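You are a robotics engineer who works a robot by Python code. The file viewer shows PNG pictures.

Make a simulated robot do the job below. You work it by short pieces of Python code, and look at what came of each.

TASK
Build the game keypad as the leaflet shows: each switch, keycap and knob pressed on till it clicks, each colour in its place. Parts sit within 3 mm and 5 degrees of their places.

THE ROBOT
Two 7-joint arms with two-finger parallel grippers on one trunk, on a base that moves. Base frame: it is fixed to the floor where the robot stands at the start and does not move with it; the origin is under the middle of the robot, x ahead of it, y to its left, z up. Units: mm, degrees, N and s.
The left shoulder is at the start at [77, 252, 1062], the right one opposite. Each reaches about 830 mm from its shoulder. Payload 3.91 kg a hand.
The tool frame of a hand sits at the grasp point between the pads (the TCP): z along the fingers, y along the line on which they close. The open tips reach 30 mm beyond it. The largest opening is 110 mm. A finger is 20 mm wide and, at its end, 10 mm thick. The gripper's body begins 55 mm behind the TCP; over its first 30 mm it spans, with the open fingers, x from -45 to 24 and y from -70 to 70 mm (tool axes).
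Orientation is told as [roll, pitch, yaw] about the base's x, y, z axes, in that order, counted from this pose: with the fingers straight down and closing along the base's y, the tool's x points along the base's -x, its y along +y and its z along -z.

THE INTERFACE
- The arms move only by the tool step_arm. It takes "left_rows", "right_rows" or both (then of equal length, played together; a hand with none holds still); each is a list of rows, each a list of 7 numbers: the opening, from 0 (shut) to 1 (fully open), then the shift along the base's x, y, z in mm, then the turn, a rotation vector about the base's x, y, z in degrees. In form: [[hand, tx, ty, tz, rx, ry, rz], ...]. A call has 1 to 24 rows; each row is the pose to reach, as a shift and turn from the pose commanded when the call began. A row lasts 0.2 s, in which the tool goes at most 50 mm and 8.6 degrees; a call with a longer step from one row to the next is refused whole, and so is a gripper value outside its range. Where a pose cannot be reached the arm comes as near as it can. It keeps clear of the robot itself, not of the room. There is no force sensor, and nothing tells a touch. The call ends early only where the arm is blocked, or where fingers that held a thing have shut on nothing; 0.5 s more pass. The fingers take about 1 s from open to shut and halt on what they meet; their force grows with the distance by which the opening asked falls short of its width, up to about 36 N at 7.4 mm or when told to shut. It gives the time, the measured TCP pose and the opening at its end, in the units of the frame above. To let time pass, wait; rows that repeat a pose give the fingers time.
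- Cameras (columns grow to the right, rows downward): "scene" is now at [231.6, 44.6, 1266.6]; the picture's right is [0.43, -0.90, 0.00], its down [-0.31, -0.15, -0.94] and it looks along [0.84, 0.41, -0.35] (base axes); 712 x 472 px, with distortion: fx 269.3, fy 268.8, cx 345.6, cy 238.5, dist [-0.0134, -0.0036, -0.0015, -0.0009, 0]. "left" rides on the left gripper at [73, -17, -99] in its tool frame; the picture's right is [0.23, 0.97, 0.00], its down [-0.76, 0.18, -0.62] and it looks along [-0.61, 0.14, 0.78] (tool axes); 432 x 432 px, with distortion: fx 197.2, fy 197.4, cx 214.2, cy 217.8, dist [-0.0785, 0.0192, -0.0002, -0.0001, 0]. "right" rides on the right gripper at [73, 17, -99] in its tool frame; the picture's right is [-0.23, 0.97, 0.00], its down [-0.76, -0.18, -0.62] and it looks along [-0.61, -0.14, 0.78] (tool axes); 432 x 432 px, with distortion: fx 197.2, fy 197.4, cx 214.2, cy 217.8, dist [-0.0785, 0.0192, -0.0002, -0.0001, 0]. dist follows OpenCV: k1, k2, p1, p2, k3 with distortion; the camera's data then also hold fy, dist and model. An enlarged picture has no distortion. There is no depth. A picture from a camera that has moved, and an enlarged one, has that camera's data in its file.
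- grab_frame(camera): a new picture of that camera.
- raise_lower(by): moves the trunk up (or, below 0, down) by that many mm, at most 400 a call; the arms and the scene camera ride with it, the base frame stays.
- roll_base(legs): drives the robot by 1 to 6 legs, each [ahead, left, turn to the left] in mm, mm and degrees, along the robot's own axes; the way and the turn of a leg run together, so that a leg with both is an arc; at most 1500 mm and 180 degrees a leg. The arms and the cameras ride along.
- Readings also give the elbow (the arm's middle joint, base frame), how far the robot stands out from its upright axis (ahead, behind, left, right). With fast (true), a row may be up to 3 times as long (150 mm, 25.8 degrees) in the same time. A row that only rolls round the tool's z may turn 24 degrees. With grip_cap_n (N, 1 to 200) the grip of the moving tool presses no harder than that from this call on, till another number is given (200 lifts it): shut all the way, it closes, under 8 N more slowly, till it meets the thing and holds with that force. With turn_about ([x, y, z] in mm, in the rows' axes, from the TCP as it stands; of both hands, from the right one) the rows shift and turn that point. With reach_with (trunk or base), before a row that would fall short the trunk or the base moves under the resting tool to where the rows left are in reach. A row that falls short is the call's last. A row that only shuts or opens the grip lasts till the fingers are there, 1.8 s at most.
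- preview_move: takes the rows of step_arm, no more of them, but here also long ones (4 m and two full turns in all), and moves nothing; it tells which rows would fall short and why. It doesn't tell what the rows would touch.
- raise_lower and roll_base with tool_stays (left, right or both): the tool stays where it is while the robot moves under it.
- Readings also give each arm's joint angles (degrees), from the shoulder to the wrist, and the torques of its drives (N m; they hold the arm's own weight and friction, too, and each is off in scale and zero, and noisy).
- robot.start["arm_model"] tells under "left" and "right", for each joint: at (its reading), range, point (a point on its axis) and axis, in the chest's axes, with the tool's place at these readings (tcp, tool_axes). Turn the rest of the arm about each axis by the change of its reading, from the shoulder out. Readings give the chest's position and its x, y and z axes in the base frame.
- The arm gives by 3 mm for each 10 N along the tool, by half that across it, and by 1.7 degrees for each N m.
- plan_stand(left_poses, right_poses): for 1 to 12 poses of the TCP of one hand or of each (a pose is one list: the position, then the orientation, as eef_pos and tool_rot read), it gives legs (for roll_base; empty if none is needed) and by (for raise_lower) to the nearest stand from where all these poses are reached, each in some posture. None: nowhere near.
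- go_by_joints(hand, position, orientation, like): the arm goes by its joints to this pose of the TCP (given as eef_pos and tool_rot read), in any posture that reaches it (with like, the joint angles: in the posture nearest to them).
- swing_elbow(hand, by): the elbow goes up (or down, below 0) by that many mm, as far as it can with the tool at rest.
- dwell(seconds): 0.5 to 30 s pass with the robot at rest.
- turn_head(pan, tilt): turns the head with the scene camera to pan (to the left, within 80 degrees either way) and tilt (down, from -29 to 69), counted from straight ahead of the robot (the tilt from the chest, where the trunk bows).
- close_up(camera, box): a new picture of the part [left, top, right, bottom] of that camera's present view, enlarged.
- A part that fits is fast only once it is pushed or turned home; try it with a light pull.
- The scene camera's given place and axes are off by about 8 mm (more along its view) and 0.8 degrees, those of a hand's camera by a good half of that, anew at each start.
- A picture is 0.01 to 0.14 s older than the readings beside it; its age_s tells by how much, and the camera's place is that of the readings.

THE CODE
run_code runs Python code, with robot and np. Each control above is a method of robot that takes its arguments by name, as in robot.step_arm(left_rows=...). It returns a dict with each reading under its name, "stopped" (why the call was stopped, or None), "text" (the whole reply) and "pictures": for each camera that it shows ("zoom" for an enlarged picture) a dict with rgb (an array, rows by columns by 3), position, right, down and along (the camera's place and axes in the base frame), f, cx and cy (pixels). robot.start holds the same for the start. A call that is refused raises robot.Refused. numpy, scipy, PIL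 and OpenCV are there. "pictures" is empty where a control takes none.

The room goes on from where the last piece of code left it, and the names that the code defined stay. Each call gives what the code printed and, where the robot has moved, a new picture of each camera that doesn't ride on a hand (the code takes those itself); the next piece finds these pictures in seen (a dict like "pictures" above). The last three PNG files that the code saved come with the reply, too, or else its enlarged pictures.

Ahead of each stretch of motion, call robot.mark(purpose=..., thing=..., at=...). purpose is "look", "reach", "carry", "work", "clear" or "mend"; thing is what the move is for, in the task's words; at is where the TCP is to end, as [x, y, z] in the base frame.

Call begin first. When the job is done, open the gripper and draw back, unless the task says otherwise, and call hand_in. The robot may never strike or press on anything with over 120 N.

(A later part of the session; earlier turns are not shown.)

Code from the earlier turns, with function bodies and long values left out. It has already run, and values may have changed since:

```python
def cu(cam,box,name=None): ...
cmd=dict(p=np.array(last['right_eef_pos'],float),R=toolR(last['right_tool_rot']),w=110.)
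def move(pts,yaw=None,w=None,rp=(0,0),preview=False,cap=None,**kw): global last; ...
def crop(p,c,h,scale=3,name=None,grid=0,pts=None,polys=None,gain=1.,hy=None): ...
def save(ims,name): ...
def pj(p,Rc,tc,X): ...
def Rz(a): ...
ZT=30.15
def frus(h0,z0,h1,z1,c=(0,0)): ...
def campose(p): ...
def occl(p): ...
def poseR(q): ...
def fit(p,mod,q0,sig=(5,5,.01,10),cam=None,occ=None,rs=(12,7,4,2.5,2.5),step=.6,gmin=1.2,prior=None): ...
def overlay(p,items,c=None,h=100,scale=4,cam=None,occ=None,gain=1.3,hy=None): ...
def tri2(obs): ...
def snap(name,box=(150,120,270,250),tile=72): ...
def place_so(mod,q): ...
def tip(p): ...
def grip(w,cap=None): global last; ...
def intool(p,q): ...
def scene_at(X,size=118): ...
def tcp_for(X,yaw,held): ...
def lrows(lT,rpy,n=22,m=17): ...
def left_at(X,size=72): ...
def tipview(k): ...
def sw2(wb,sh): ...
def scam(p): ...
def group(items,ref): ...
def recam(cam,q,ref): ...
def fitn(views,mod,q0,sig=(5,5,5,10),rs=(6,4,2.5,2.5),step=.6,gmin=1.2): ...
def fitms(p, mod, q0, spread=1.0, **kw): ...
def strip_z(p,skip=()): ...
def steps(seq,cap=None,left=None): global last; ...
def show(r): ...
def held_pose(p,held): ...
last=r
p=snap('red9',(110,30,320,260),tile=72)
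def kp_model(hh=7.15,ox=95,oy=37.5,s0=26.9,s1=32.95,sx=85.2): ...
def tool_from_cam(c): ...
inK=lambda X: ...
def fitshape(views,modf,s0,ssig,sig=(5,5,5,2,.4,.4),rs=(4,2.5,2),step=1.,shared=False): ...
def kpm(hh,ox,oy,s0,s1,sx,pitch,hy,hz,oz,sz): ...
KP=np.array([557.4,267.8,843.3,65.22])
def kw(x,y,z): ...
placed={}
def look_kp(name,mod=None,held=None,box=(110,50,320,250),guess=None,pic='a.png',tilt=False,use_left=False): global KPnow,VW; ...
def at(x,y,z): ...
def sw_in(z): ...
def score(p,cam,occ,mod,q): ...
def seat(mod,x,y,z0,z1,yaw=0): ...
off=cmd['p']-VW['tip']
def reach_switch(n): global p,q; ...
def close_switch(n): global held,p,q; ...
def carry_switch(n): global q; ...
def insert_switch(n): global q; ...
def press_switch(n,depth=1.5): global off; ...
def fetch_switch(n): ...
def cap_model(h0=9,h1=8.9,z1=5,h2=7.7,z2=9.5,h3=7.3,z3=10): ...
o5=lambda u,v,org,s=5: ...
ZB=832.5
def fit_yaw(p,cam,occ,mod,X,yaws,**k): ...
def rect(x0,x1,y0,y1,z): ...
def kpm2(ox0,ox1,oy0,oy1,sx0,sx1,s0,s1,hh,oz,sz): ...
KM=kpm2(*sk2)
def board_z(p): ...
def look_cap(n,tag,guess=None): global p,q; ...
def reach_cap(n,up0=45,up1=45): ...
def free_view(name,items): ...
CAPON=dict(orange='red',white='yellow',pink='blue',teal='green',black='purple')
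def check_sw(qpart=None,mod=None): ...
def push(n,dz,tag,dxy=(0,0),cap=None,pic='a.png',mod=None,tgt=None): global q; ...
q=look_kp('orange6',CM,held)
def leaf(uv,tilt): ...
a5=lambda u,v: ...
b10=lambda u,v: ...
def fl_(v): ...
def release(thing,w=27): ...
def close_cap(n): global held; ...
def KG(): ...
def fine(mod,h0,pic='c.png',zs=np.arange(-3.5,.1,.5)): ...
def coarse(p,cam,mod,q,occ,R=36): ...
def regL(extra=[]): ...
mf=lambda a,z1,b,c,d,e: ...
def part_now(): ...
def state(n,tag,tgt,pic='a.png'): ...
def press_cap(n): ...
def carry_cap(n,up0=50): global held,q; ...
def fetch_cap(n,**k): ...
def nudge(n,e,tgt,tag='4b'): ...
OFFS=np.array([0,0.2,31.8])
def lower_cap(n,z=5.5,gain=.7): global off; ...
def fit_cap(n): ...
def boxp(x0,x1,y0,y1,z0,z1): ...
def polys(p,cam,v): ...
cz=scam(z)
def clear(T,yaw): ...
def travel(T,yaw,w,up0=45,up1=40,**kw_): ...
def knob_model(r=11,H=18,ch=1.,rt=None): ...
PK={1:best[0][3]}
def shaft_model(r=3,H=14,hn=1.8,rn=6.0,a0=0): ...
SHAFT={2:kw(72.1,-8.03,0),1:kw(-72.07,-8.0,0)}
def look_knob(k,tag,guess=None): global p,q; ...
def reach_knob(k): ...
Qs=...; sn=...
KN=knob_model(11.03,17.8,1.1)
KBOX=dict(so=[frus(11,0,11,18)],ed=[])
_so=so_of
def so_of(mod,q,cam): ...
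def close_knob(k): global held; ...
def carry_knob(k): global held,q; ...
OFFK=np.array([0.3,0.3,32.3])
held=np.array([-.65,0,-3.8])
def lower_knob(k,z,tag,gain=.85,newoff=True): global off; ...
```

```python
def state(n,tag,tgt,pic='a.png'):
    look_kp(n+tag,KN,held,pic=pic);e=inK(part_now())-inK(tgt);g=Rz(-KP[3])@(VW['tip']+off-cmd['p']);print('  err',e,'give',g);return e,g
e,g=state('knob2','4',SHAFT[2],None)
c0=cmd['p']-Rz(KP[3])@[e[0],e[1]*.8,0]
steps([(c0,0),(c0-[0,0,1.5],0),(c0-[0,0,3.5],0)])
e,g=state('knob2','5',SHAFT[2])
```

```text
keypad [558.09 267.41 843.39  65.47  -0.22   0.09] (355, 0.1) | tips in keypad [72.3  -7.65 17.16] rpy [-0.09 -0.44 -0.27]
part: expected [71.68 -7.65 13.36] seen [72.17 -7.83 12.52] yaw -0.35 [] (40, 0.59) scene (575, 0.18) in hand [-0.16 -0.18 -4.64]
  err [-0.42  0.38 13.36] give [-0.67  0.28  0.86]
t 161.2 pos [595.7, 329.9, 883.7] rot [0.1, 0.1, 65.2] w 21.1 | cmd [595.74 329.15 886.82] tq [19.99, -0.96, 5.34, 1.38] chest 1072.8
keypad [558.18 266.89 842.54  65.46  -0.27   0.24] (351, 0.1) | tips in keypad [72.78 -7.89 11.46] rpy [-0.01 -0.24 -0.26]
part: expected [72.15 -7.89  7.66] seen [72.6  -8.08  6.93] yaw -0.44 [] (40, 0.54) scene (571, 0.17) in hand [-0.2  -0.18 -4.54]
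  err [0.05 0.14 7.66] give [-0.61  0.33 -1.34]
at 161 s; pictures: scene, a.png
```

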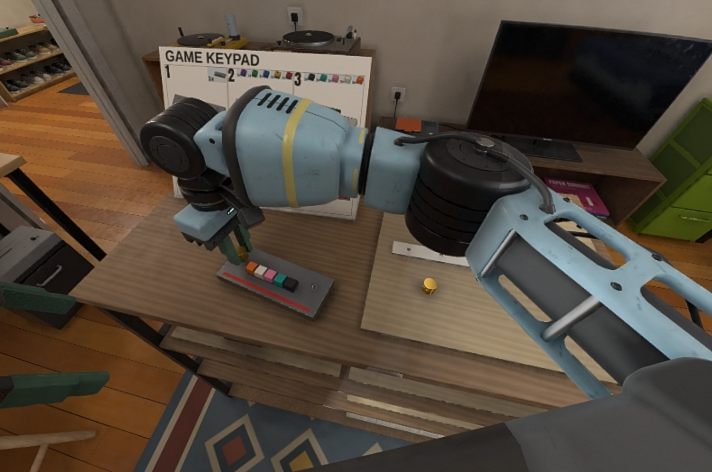

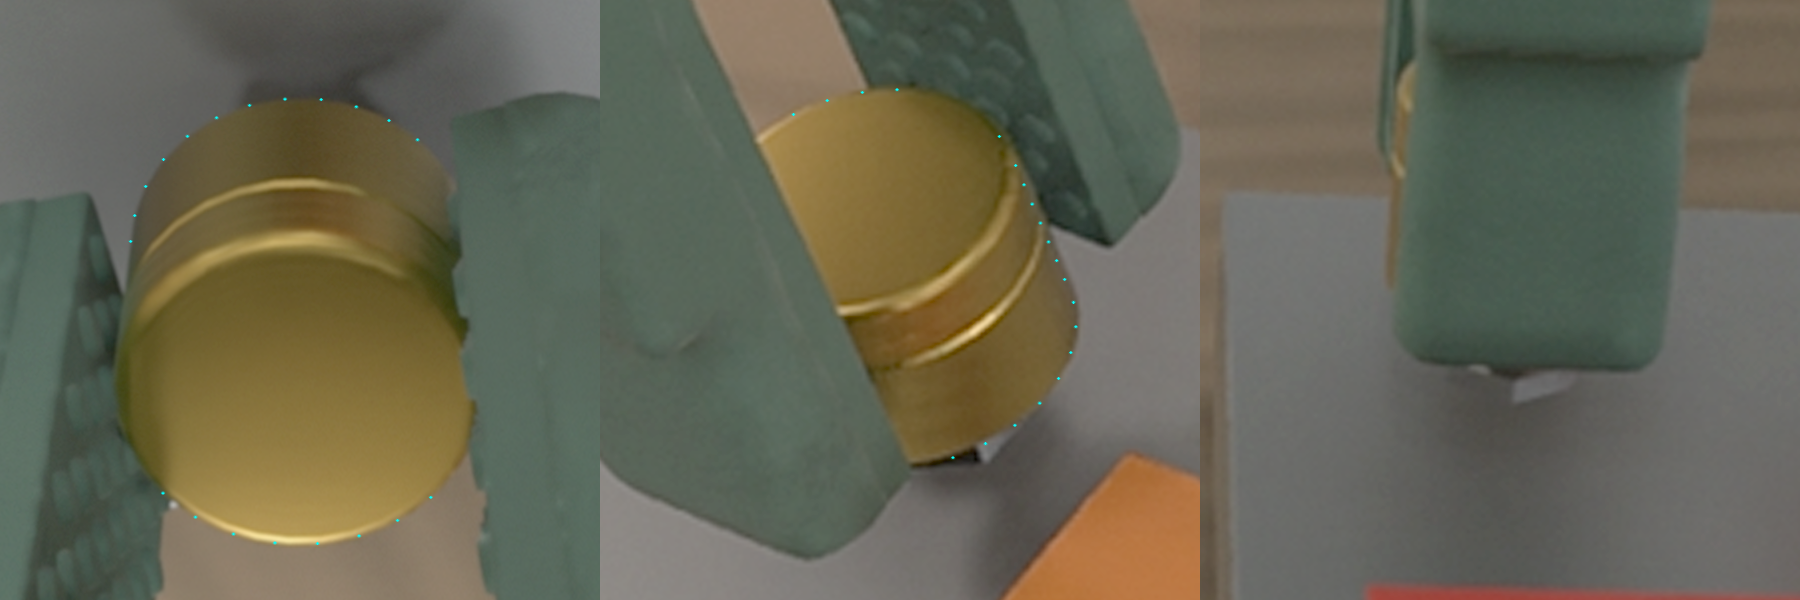

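```python
def press_knob(k,over=6):
    global off,cz
    robot.mark(purpose='work',thing='knob',at=list(map(float,SHAFT[k][:3]+[0,0,2.2-held[2]+ZT])))
    cz=np.r_[cmd['p'][:2],KP[2]+2.2-held[2]+off[2]];c0=cmd['p'].copy();d=cz-[0,0,over]-c0
    steps([(c0+d*u,0) for u in(.2,.45,.7,.88,1)],cap=30)
    return state('knob%d'%k,'6',SHAFT[k])
off=cmd['p']-VW['tip'];print(off)
e,g=press_knob(2)
```

```text
[ 0.67 -1.42 32.05]
t 162.4 pos [595.2, 330.0, 878.7] rot [-0.1, -0.1, 65.2] w 20.9 | cmd [595.74 329.15 875.35] tq [13.68, -1.22, 2.07, 1.23] chest 1072.9
keypad [557.7  266.77 842.76  65.43  -0.25   0.15] (348, 0.1) | tips in keypad [73.12 -7.87  6.16] rpy [-0.13 -0.39 -0.23]
part: expected [72.49 -7.88  2.35] seen [72.94 -8.1   1.57] yaw -0.24 [] (39, 0.51) scene (575, 0.17) in hand [-0.21 -0.22 -4.58]
  err [0.39 0.15 2.35] give [0.34 0.02 6.16]
at 162 s; pictures: scene, a.png
```

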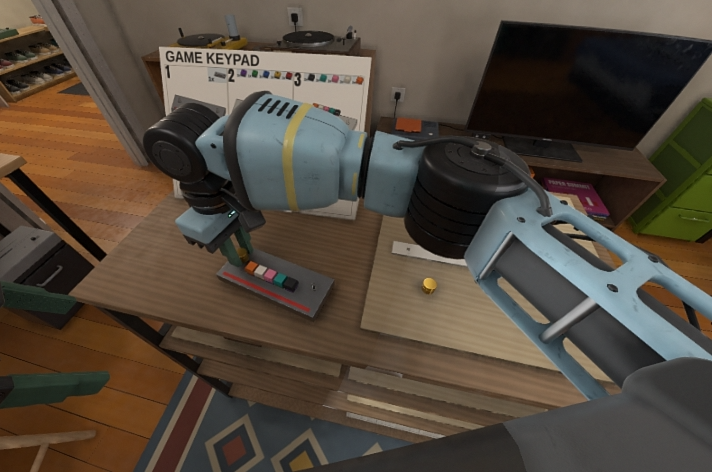

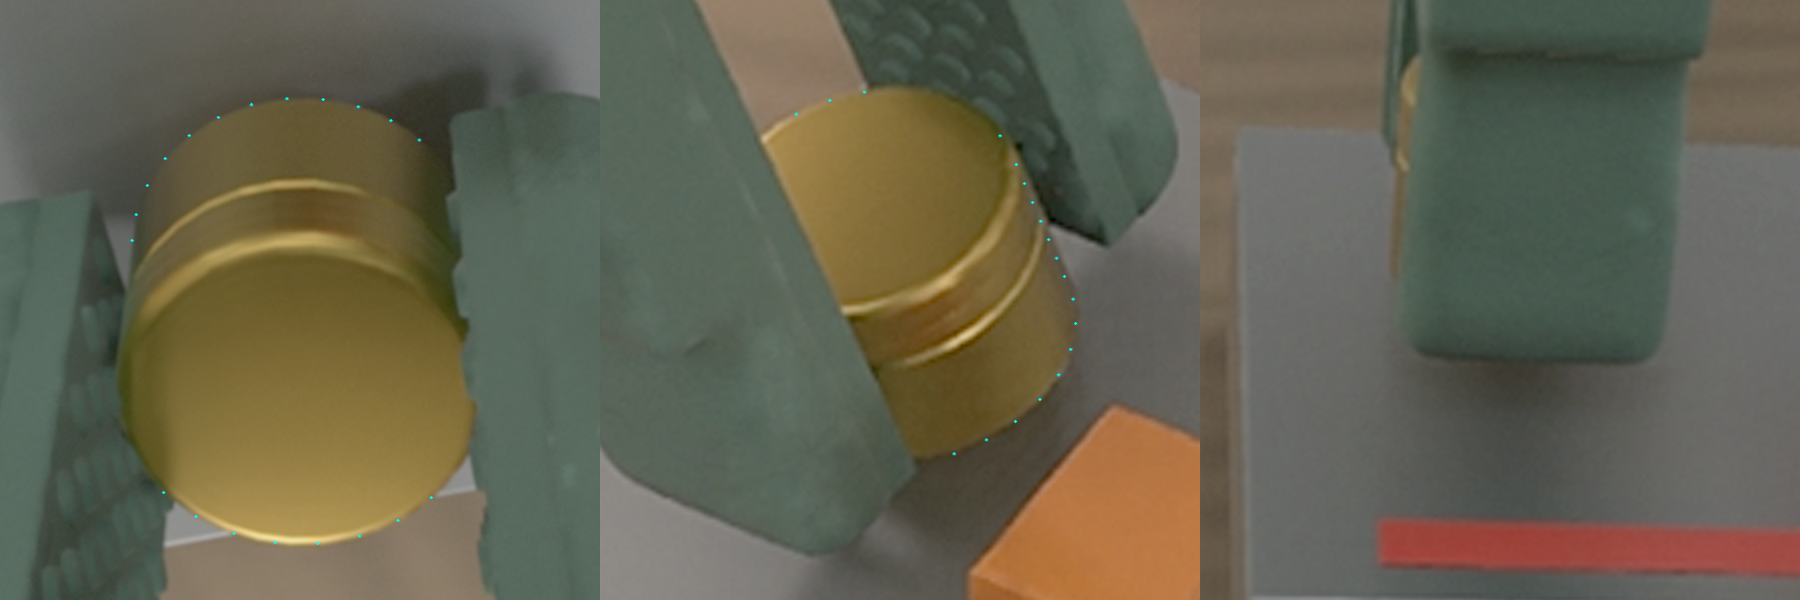

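```python
def pull_knob(k):
    steps([(cz-[0,0,1.8],0),(cz+[0,0,1.7],0)],cap=4)
    return state('knob%d'%k,'7',SHAFT[k])
e,g=pull_knob(2);fine(KN,held,zs=held[2]+np.arange(-1.25,1.3,.25))
```

```text
t 163.2 pos [595.0, 329.6, 879.4] rot [-0.1, -0.1, 65.2] w 21.5 | cmd [595.74 329.15 883.05] tq [21.49, -0.28, 6.32, 1.56] chest 1073.8
keypad [557.11 266.58 843.67  65.09  -0.25   0.17] (347, 0.11) | tips in keypad [73.14 -7.87  5.97] rpy [-0.15 -0.4   0.11]
part: expected [72.52 -7.88  2.17] seen [73.03 -8.06  1.51] yaw 0.11 [] (41, 0.39) scene (570, 0.18) in hand [-0.14 -0.18 -4.46]
  err [0.42 0.15 2.17] give [ 0.36  0.02 -1.73]
left reg (695, 0.18) [(1.22, 0.34, -5.05), (1.3, 0.05, -4.8), (1.31, -0.09, -4.55), (1.32, -0.82, -4.3), (1.56, -0.96, -4.05), (1.42, -0.95, -3.8), (1.72, -0.94, -3.55), (1.68, -0.92, -3.3), (1.52, -0.91, -3.05), (1.58, -0.9, -2.8), (1.35, -0.89, -2.55)]
in hand [-0.94  0.   -3.55] part [72.23 -7.88  2.42]
at 163 s; pictures: scene, a.png, c.png
```

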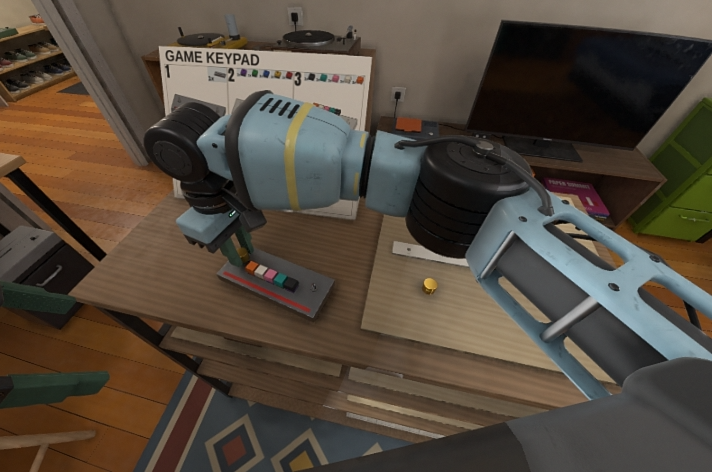

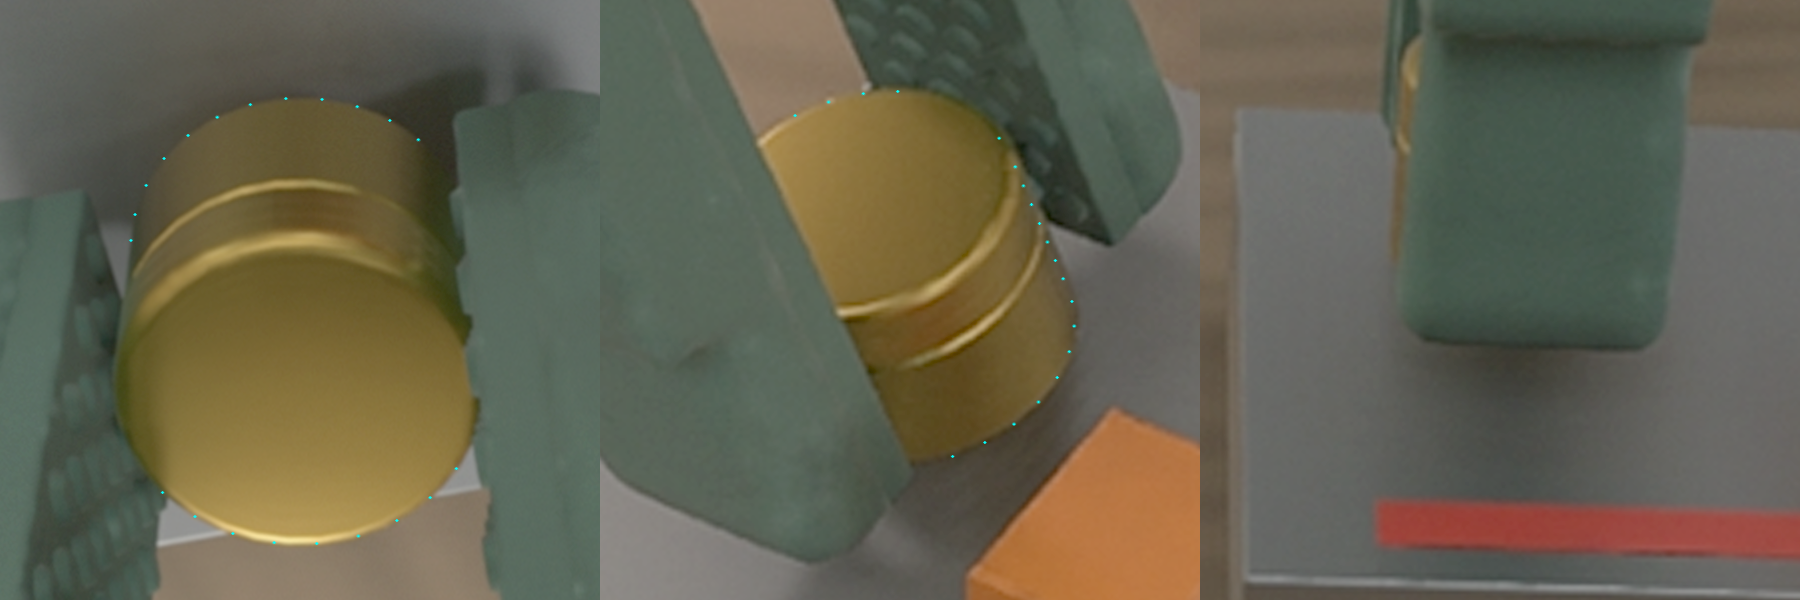

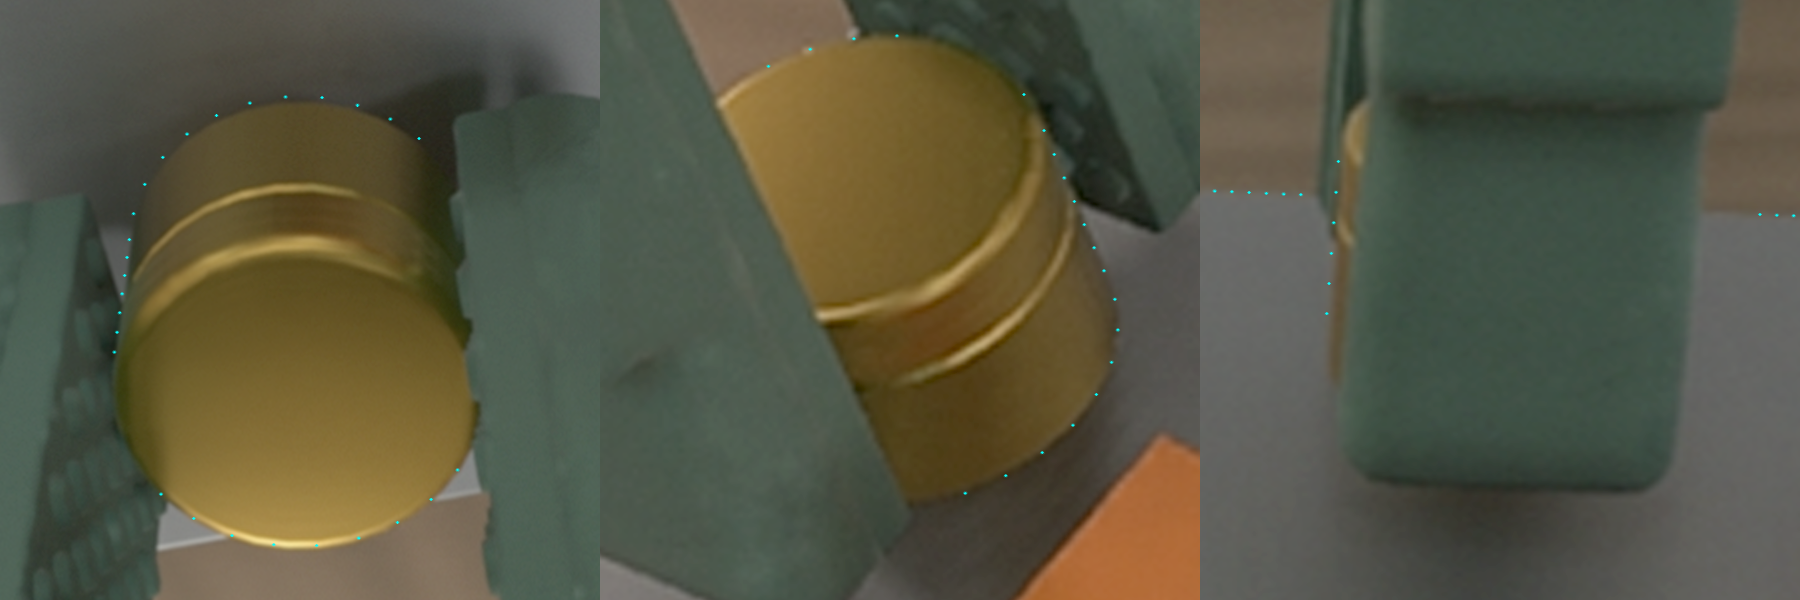

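```python
release('knob',35)
KP0=KP.copy()
reach_knob(1)
def side_view(name):
    global VW
    VW=dict(VW);VW['occ']=[]
    b=regL([f for f in place_so(KBOX,SHAFT[2]+[0,0,2.2,0])]);zl_=VW['zl'];cL=VW['cL'];print('left reg',b[2])
    zs=scene_at(KP[:3],size=130);qs_=fit(zs,KM,np.r_[KP,0,0],sig=(3,3,3,.3,.2,.2),cam=scam(zs),occ=[],rs=(14,8,4,2.5,2));cS=recam(scam(zs),qs_,KP);print(qs_,fit.info)
    save([crop(zl_,pj(zl_,*cL,KP[:3]+[0,0,5])[0],310,3,gain=1.5,hy=110)[::-1,::-1]],name)
    return [(zs,cS,[]),(zl_,cL,[])]
sv2=side_view('b.png')
qq=fitn(sv2,KN,SHAFT[2]+[0,0,2.2,0],sig=(1,1,2,.001),rs=(4,3,2));print(inK(qq),fit.info)
save([overlay(v[0],[(KN,qq)],cam=v[1],occ=[],h=60,scale=5,gain=1.5) for v in sv2],'c.png')
```

```text
t 163.8 pos [597.0, 329.1, 881.4] rot [-0.1, -0.1, 65.2] w 34.6 | cmd [595.74 329.15 882.05] tq [19.61, -1.37, 5.23, 1.05] chest 1074.0
t 167.0 pos [538.3, 6.1, 865.4] rot [-0.1, 0.0, 65.2] w 34.6 | cmd [539.36   5.63 868.8 ] tq [14.8, -0.43, 5.87, 1.13] chest 1075.6
[539.91   6.42 831.38  -0.  ] (42, 0.42) [ 0.97 -1.27 -3.88]
left reg (702, 0.19)
[557.61 266.59 843.14  65.02  -0.12  -0.02] (730, 0.16)
[72.25 -8.19  2.36] (84, 0.41)
at 167 s; pictures: scene, a.png, b.png, c.png
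```

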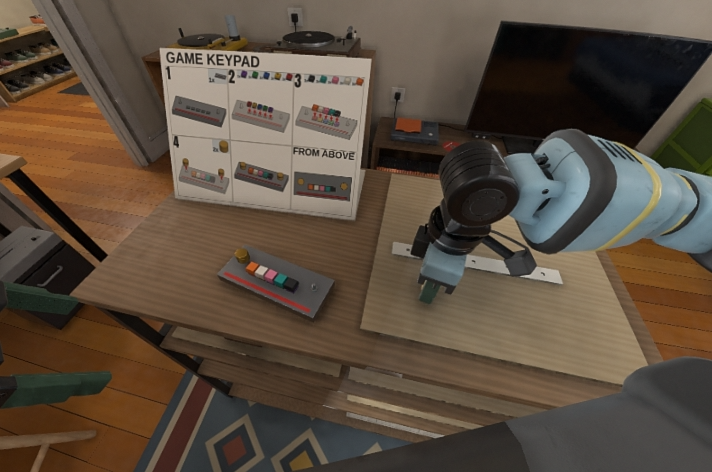

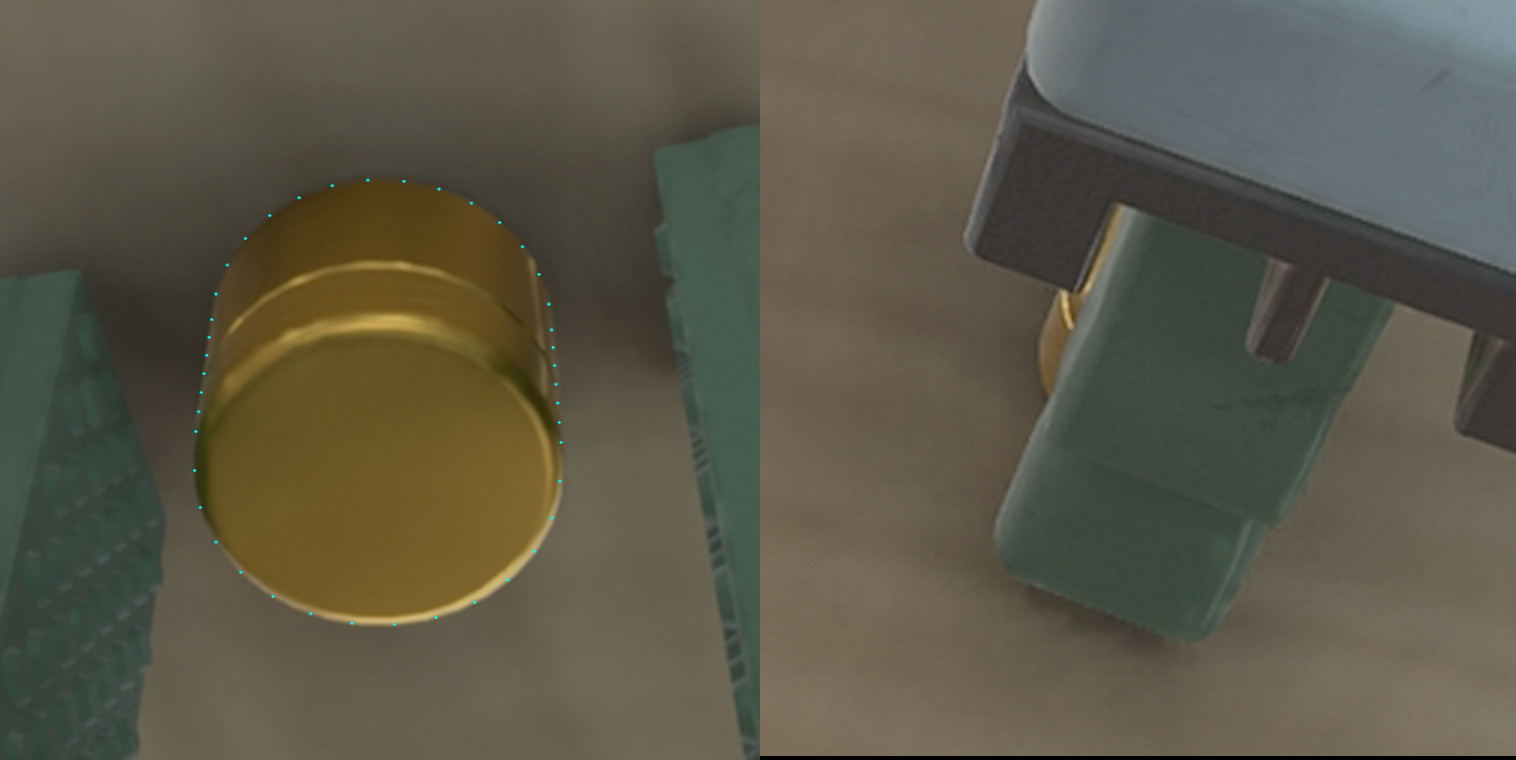

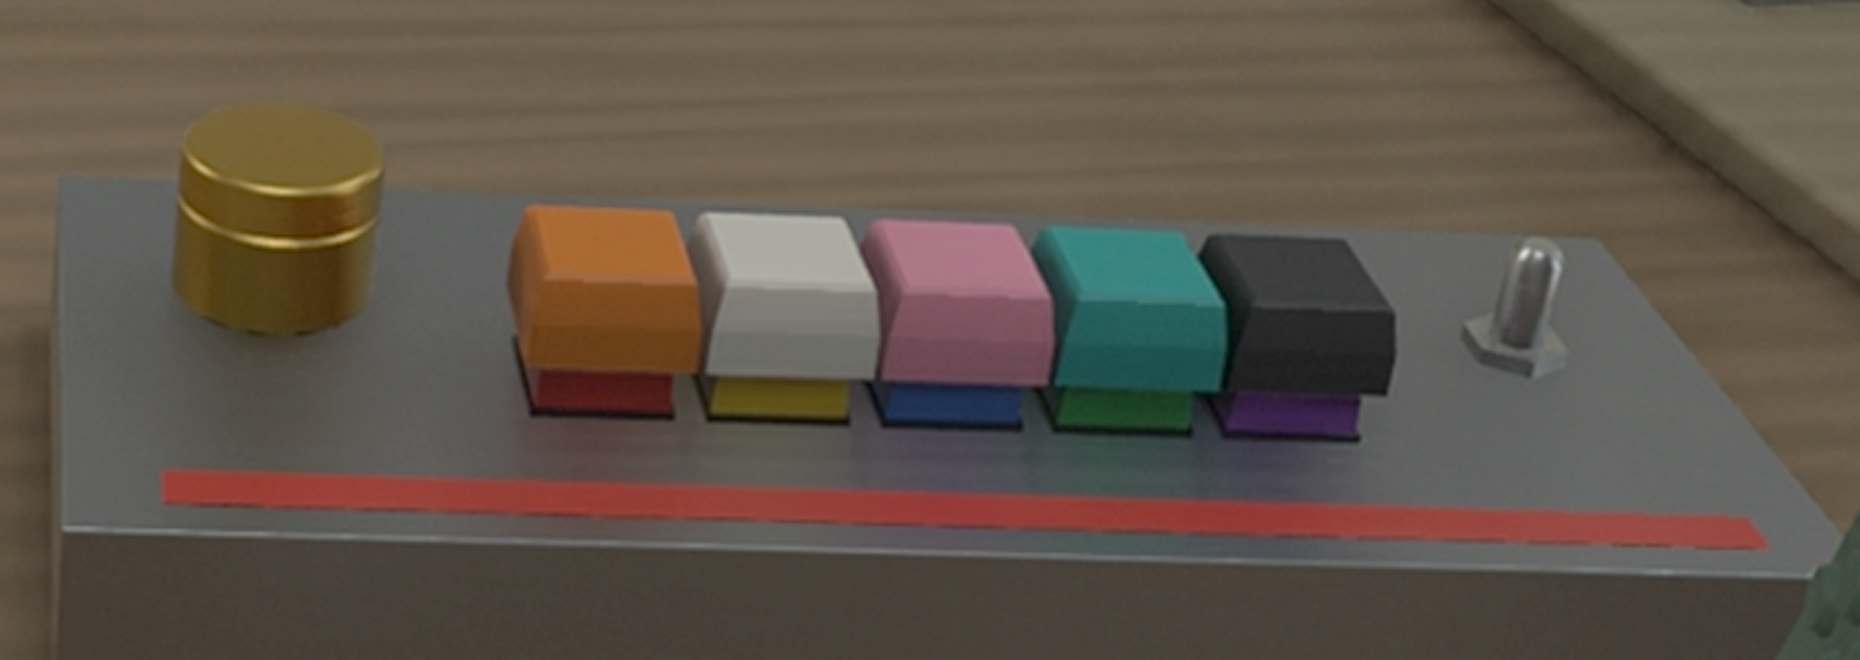

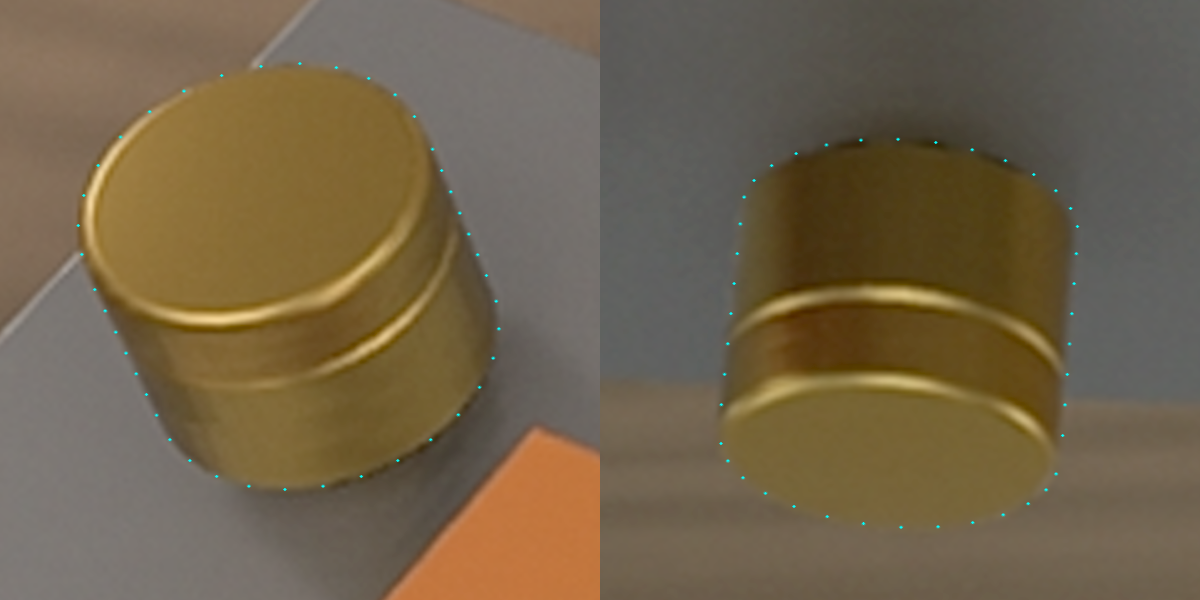

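```python
KPnow=np.array([557.4,266.9,843.2,65.05,-.3,0]);OFFK=np.array([0.7,-0.3,32.6])
if close_knob(1): carry_knob(1)
```

```text
t 168.1 pos [540.3, 5.8, 865.4] rot [-0.1, 0.0, 65.2] w 21.4 | cmd [540.6    5.91 868.8 ] tq [14.98, 0.02, 5.87, 1.23] chest 1075.6
[540.58   5.92 831.37   0.  ] (20, 0.13) [ 0.23 -0.15 -3.88]
t 170.3 pos [533.4, 199.0, 895.8] rot [-0.2, -0.1, 65.2] w 21.4 | cmd [535.06 198.51 897.78] tq [18.33, -0.15, 6.74, 1.23] chest 1074.9
keypad [557.84 266.56 844.19  65.08  -0.23   0.05] (226, 0.08) | tips in keypad [-71.6   -6.43  21.17] rpy [-0.15 -0.33  0.12]
part: expected [-71.35  -6.43  17.3 ] seen [-71.24  -6.62  16.93] yaw 0.05 [] (36, 0.5) scene (469, 0.14) in hand [ 0.34 -0.18 -4.24]
left reg (695, 0.19) [(0.92, 0.47, -5.13), (1.06, 0.18, -4.88), (1.21, 0.04, -4.63), (1.31, -0.1, -4.38), (1.37, 0.22, -4.13), (1.55, 0.08, -3.88), (1.75, -0.06, -3.63), (1.99, -0.05, -3.38), (2.14, -0.18, -3.13), (2.19, -0.17, -2.88), (1.98, -0.31, -2.63)]
in hand [-0.17  0.   -2.88] part [-71.76  -6.43  18.29]
target [-72.07  -8.     0.  ]
at 170 s; pictures: scene, a.png, b.png
```

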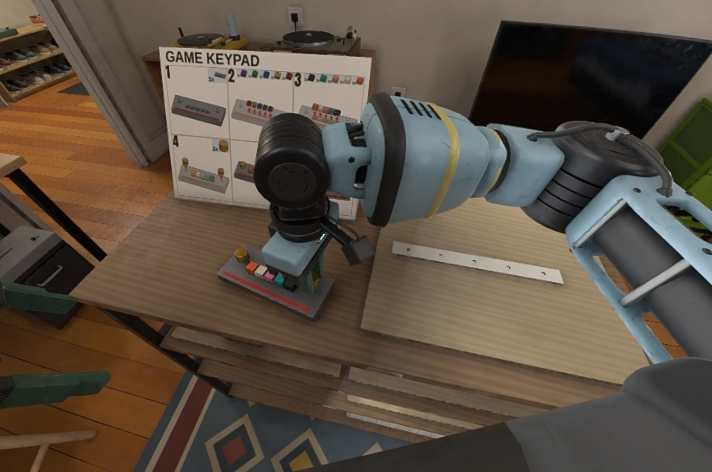

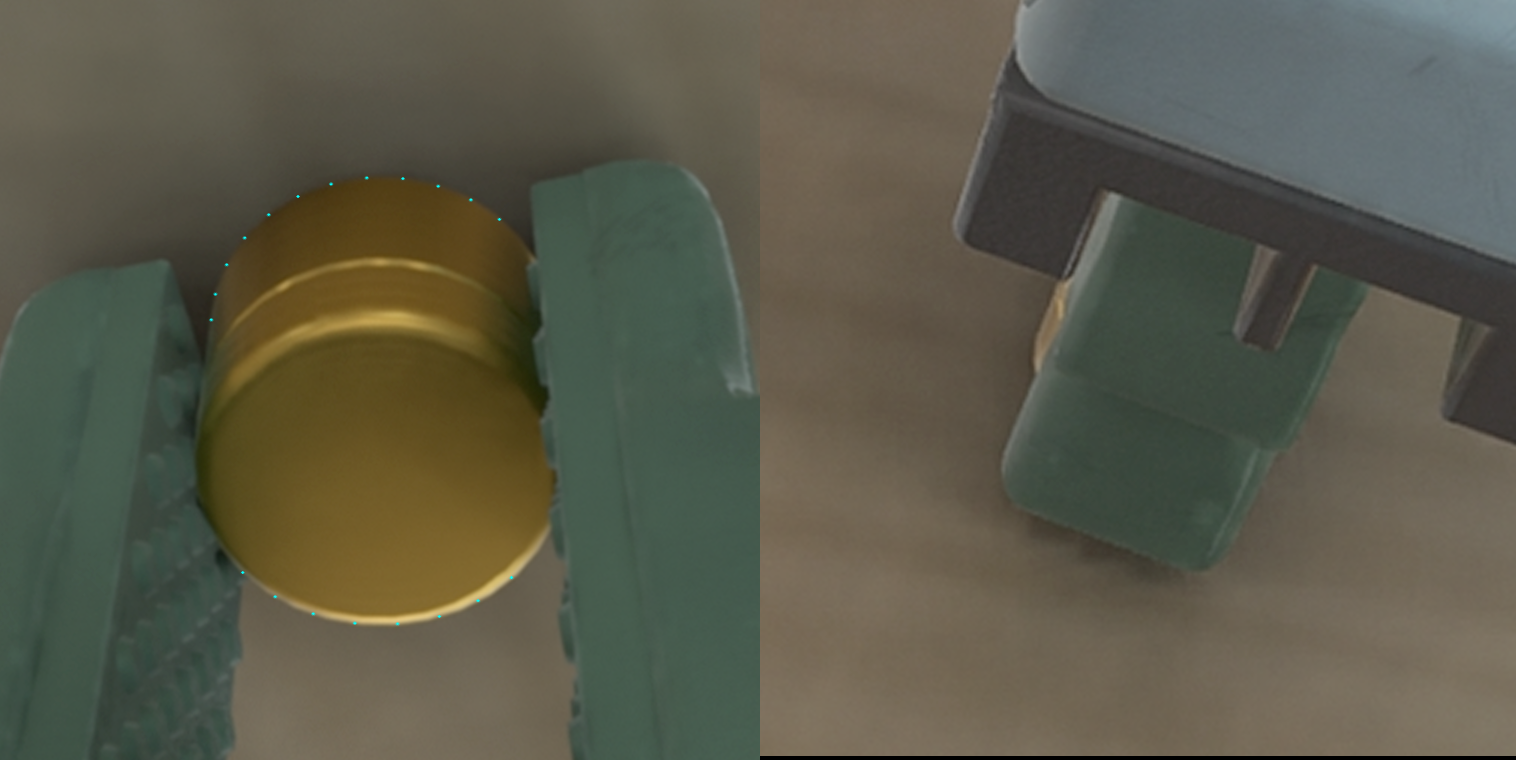

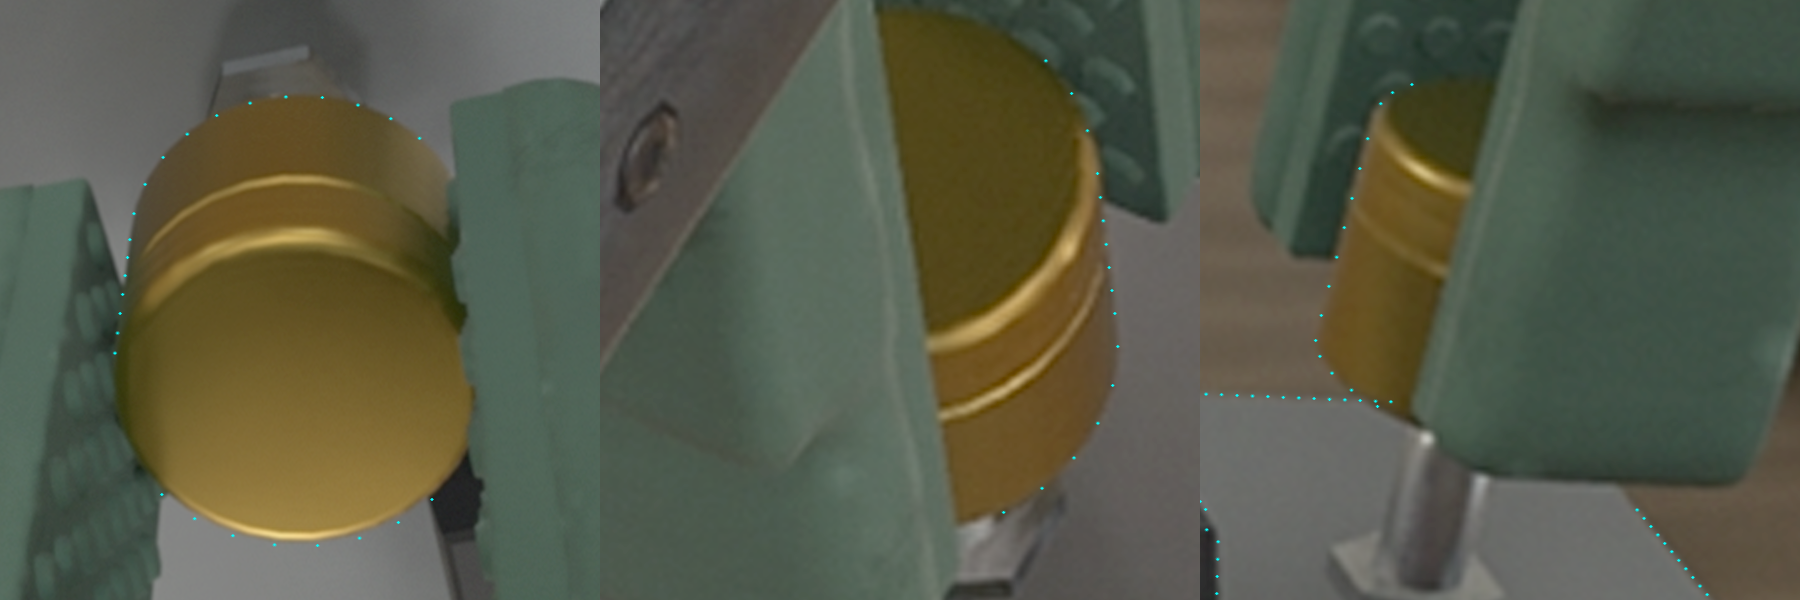

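```python
held=np.array([-.2,0,-3.0])
e,g=lower_knob(1,11.5,'4',gain=.85)
if e[2]>12.6:
    if max(abs(e[:2]))<1.3:
        c0=cmd['p']-Rz(KP[3])@[e[0],e[1]-.1,0]
        steps([(c0,0),(c0-[0,0,1.2],0),(c0-[0,0,2.5],0)]);e,g=state('knob1','5',SHAFT[1])
if e[2]<12.6 and max(abs(e[:2]))<.55 and g[2]<1.2:
    off=np.r_[(cmd['p']-VW['tip'])[:2],32.0]
    e,g=press_knob(1)
    if e[2]<2.9: e,g=pull_knob(1);fine(KN,held,zs=held[2]+np.arange(-1.25,1.3,.25))
```

```text
t 171.3 pos [535.2, 197.8, 889.5] rot [-0.1, 0.0, 65.2] w 21.4 | cmd [536.17 197.73 891.11] tq [17.99, -0.01, 6.57, 1.07] chest 1074.9
keypad [558.05 266.29 843.17  65.08  -0.24   0.1 ] (234, 0.09) | tips in keypad [-71.81  -8.19  15.85] rpy [-0.09 -0.26  0.12]
part: expected [-72.    -8.19  12.85] seen [-71.58  -8.33  11.76] yaw -0.06 [] (36, 0.45) scene (470, 0.15) in hand [ 0.21 -0.13 -4.09]
  err [ 0.07 -0.19 12.85] give [ 0.03 -0.43  1.35]
t 172.3 pos [534.7, 197.8, 887.1] rot [-0.1, 0.0, 65.2] w 21.4 | cmd [535.87 197.78 888.61] tq [18.24, -0.55, 6.71, 1.27] chest 1074.9
keypad [557.55 266.35 843.93  65.1   -0.24   0.15] (232, 0.09) | tips in keypad [-71.86  -8.18  12.67] rpy [-0.13 -0.28  0.1 ]
part: expected [-72.05  -8.19   9.67] seen [-71.92  -8.28   9.06] yaw -4.53 [] (36, 0.36) scene (465, 0.14) in hand [-0.07 -0.09 -3.61]
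  err [ 0.02 -0.19  9.67] give [ 0.06 -0.72  0.67]
t 173.5 pos [534.7, 197.7, 878.9] rot [-0.2, -0.1, 65.2] w 20.9 | cmd [535.87 197.78 874.5 ] tq [13.6, -1.32, 2.31, 0.55] chest 1075.0
keypad [557.79 266.07 842.94  65.17  -0.21   0.08] (231, 0.08) | tips in keypad [-71.72  -7.87   5.52] rpy [-0.18 -0.33  0.03]
part: expected [-71.9   -7.88   2.52] seen [-71.34  -8.06   1.19] yaw 0.03 [] (35, 0.3) scene (389, 0.15) in hand [ 0.35 -0.17 -4.34]
  err [0.17 0.12 2.52] give [0.14 0.31 6.32]
t 174.1 pos [534.9, 197.4, 878.7] rot [-0.1, -0.1, 65.2] w 21.7 | cmd [535.87 197.78 882.2 ] tq [20.56, -0.81, 8.49, 1.2] chest 1074.8
keypad [557.94 265.9  843.74  65.18  -0.18   0.09] (221, 0.08) | tips in keypad [-71.81  -7.89   4.55] rpy [-0.11 -0.31  0.02]
part: expected [-71.99  -7.9    1.55] seen [-72.06  -7.93   2.4 ] yaw 4.29 [] (43, 0.36) scene (388, 0.15) in hand [-0.27 -0.04 -2.15]
  err [0.08 0.1  1.55] give [ 0.06  0.29 -2.35]
left reg (673, 0.2) [(1.03, -0.11, -4.25), (1.07, -0.25, -4.0), (1.1, -0.24, -3.75), (1.28, -0.22, -3.5), (1.42, -0.21, -3.25), (1.47, 0.25, -3.0), (1.63, 0.11, -2.75), (1.84, -0.17, -2.5), (1.93, -0.16, -2.25), (2.05, -0.15, -2.0), (2.09, -0.29, -1.75)]
in hand [-0.29  0.   -1.75] part [-72.08  -7.9    2.8 ]
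at 174 s; pictures: scene, a.png, c.png
```

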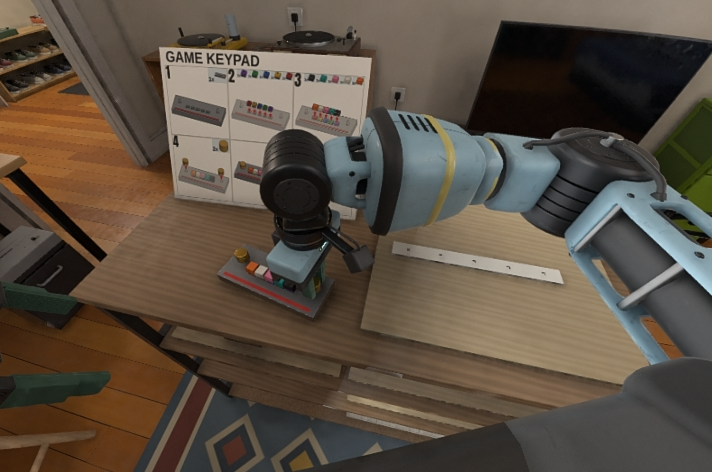

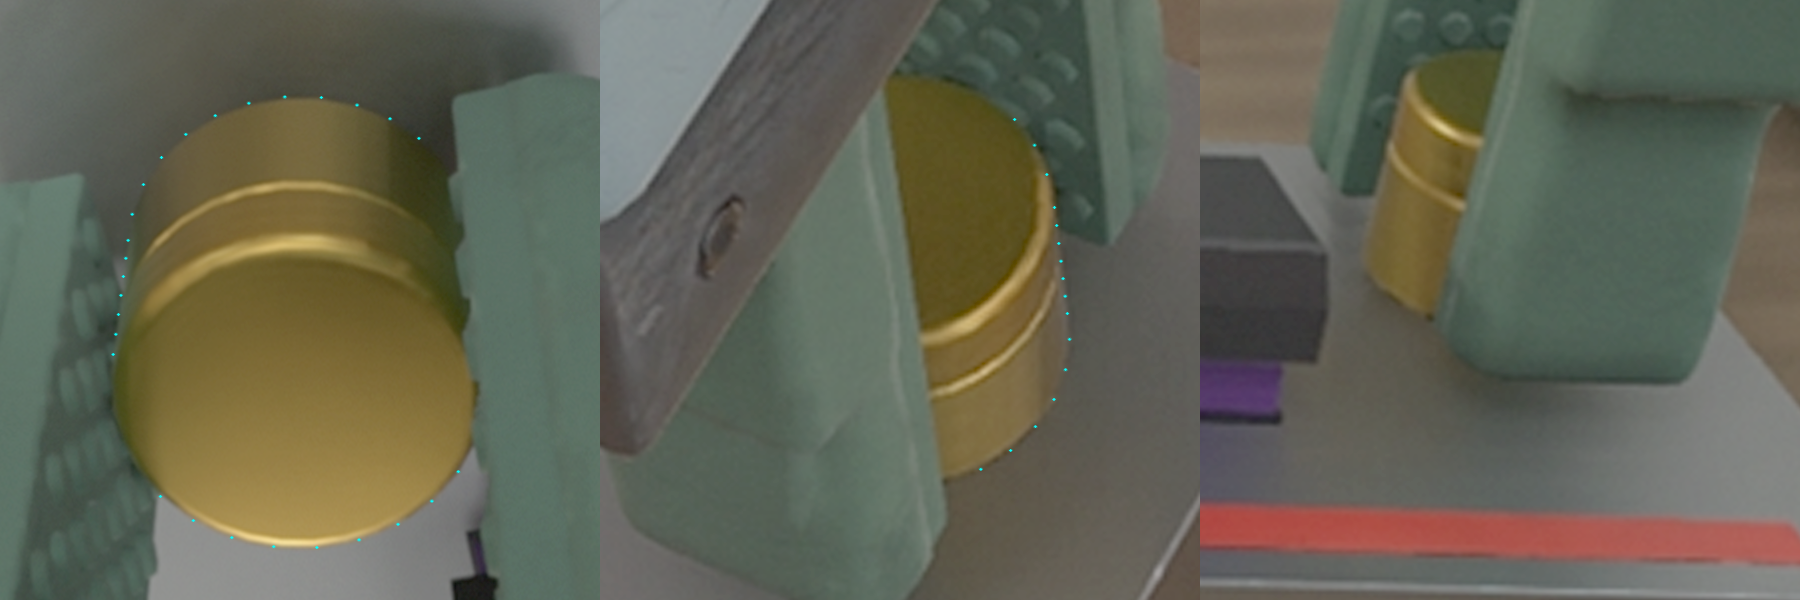

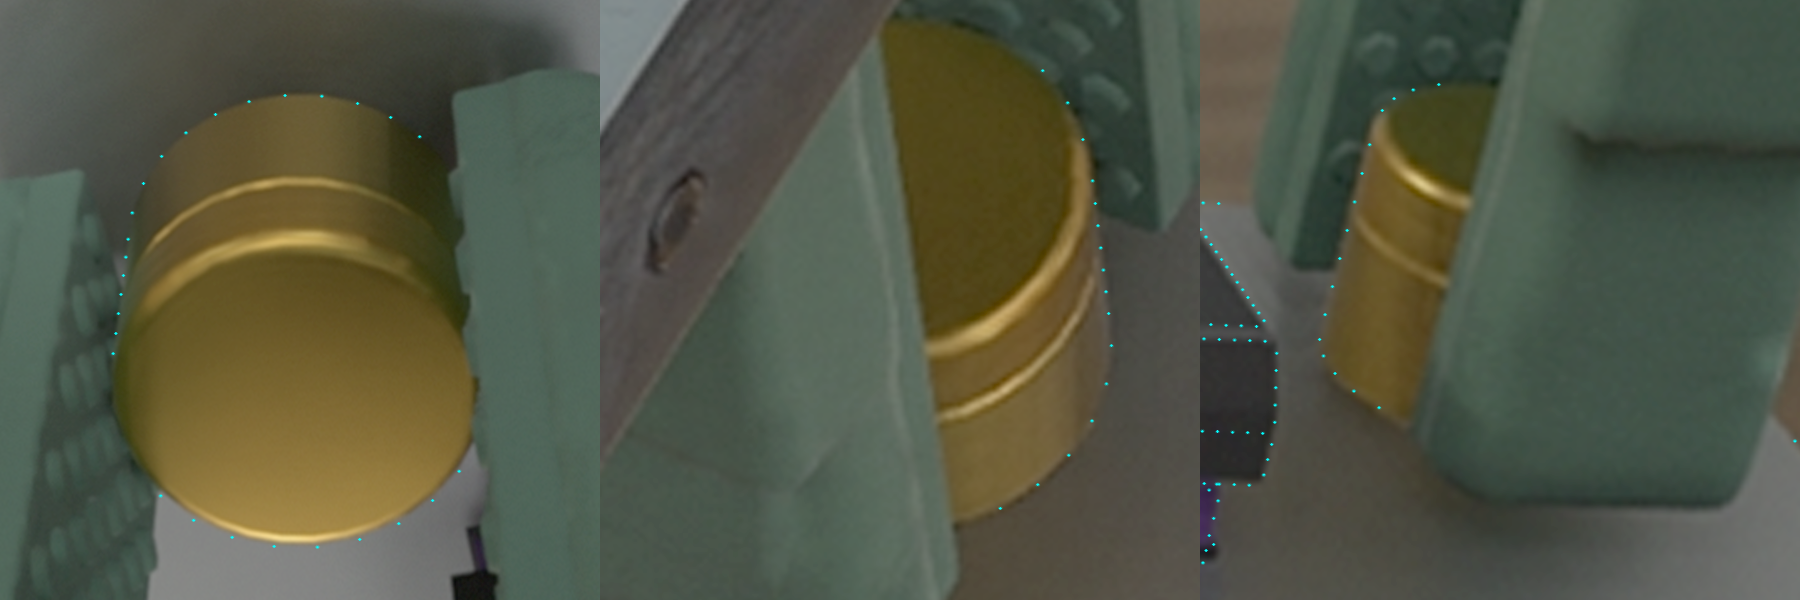

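```python
Tend=np.array([520,40,985.])
robot.mark(purpose='clear',thing='knob',at=list(map(float,Tend)))
steps([(cmd['p']+[0,0,-1.0],36)],cap=15)
move([cmd['p']+[0,0,70],Tend],w=110)
sv2=side_view('b.png')
items={**{n:placed[n] for n in CAPON},'left knob':(KN,SHAFT[2]+[0,0,2.3,0]),'right knob':(KN,SHAFT[1]+[0,0,2.3,0])}
for n,(m,q0) in items.items():
    o=sum([so_of(m2,q2,None) for n2,(m2,q2) in items.items() if n2!=n],[])
    qq=fitn([(a,b,o) for a,b,_ in sv2],m,np.r_[q0,0,0],sig=(1,1,1.5,.001 if m is KN else 3,3,3),rs=(3,2,1.5));print(n,inK(qq),(qq[3:]-[KP[3],0,0]).round(1),fit.info)
z=cu('scene',[170,130,400,330],'a.png')
```

```text
t 174.9 pos [536.2, 198.2, 879.4] rot [-0.1, -0.1, 65.2] w 35.5 | cmd [535.87 197.78 881.2 ] tq [17.83, -1.23, 6.51, 0.97] chest 1075.0
t 177.2 pos [520.1, 41.0, 984.1] rot [0.1, 0.0, 65.2] w 109.5 | cmd [520.  40. 985.] tq [15.22, -0.67, 5.53, -0.53] chest 1078.4
left reg (699, 0.21)
[557.74 266.45 843.24  65.17  -0.15  -0.03] (729, 0.14)
orange [38.21  5.96  6.62] [-0.1  0.4  0. ] (573, 0.2)
white [19.12  5.93  6.59] [0.4 0.1 0.1] (524, 0.3)
pink [0.02 5.93 6.56] [-0.1 -0.   0.3] (527, 0.32)
teal [-19.06   6.     6.58] [-0.4 -0.1  0.5] (522, 0.34)
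black [-37.93   5.9    6.54] [0.1 0.6 0.1] (499, 0.25)
left knob [72.3  -8.21  2.36] [ 0.   0.5 -0.7] (84, 0.38)
right knob [-72.09  -8.17   2.49] [-0.  -0.4 -0.9] (84, 0.3)
at 177 s; pictures: scene, b.png, a.png
```

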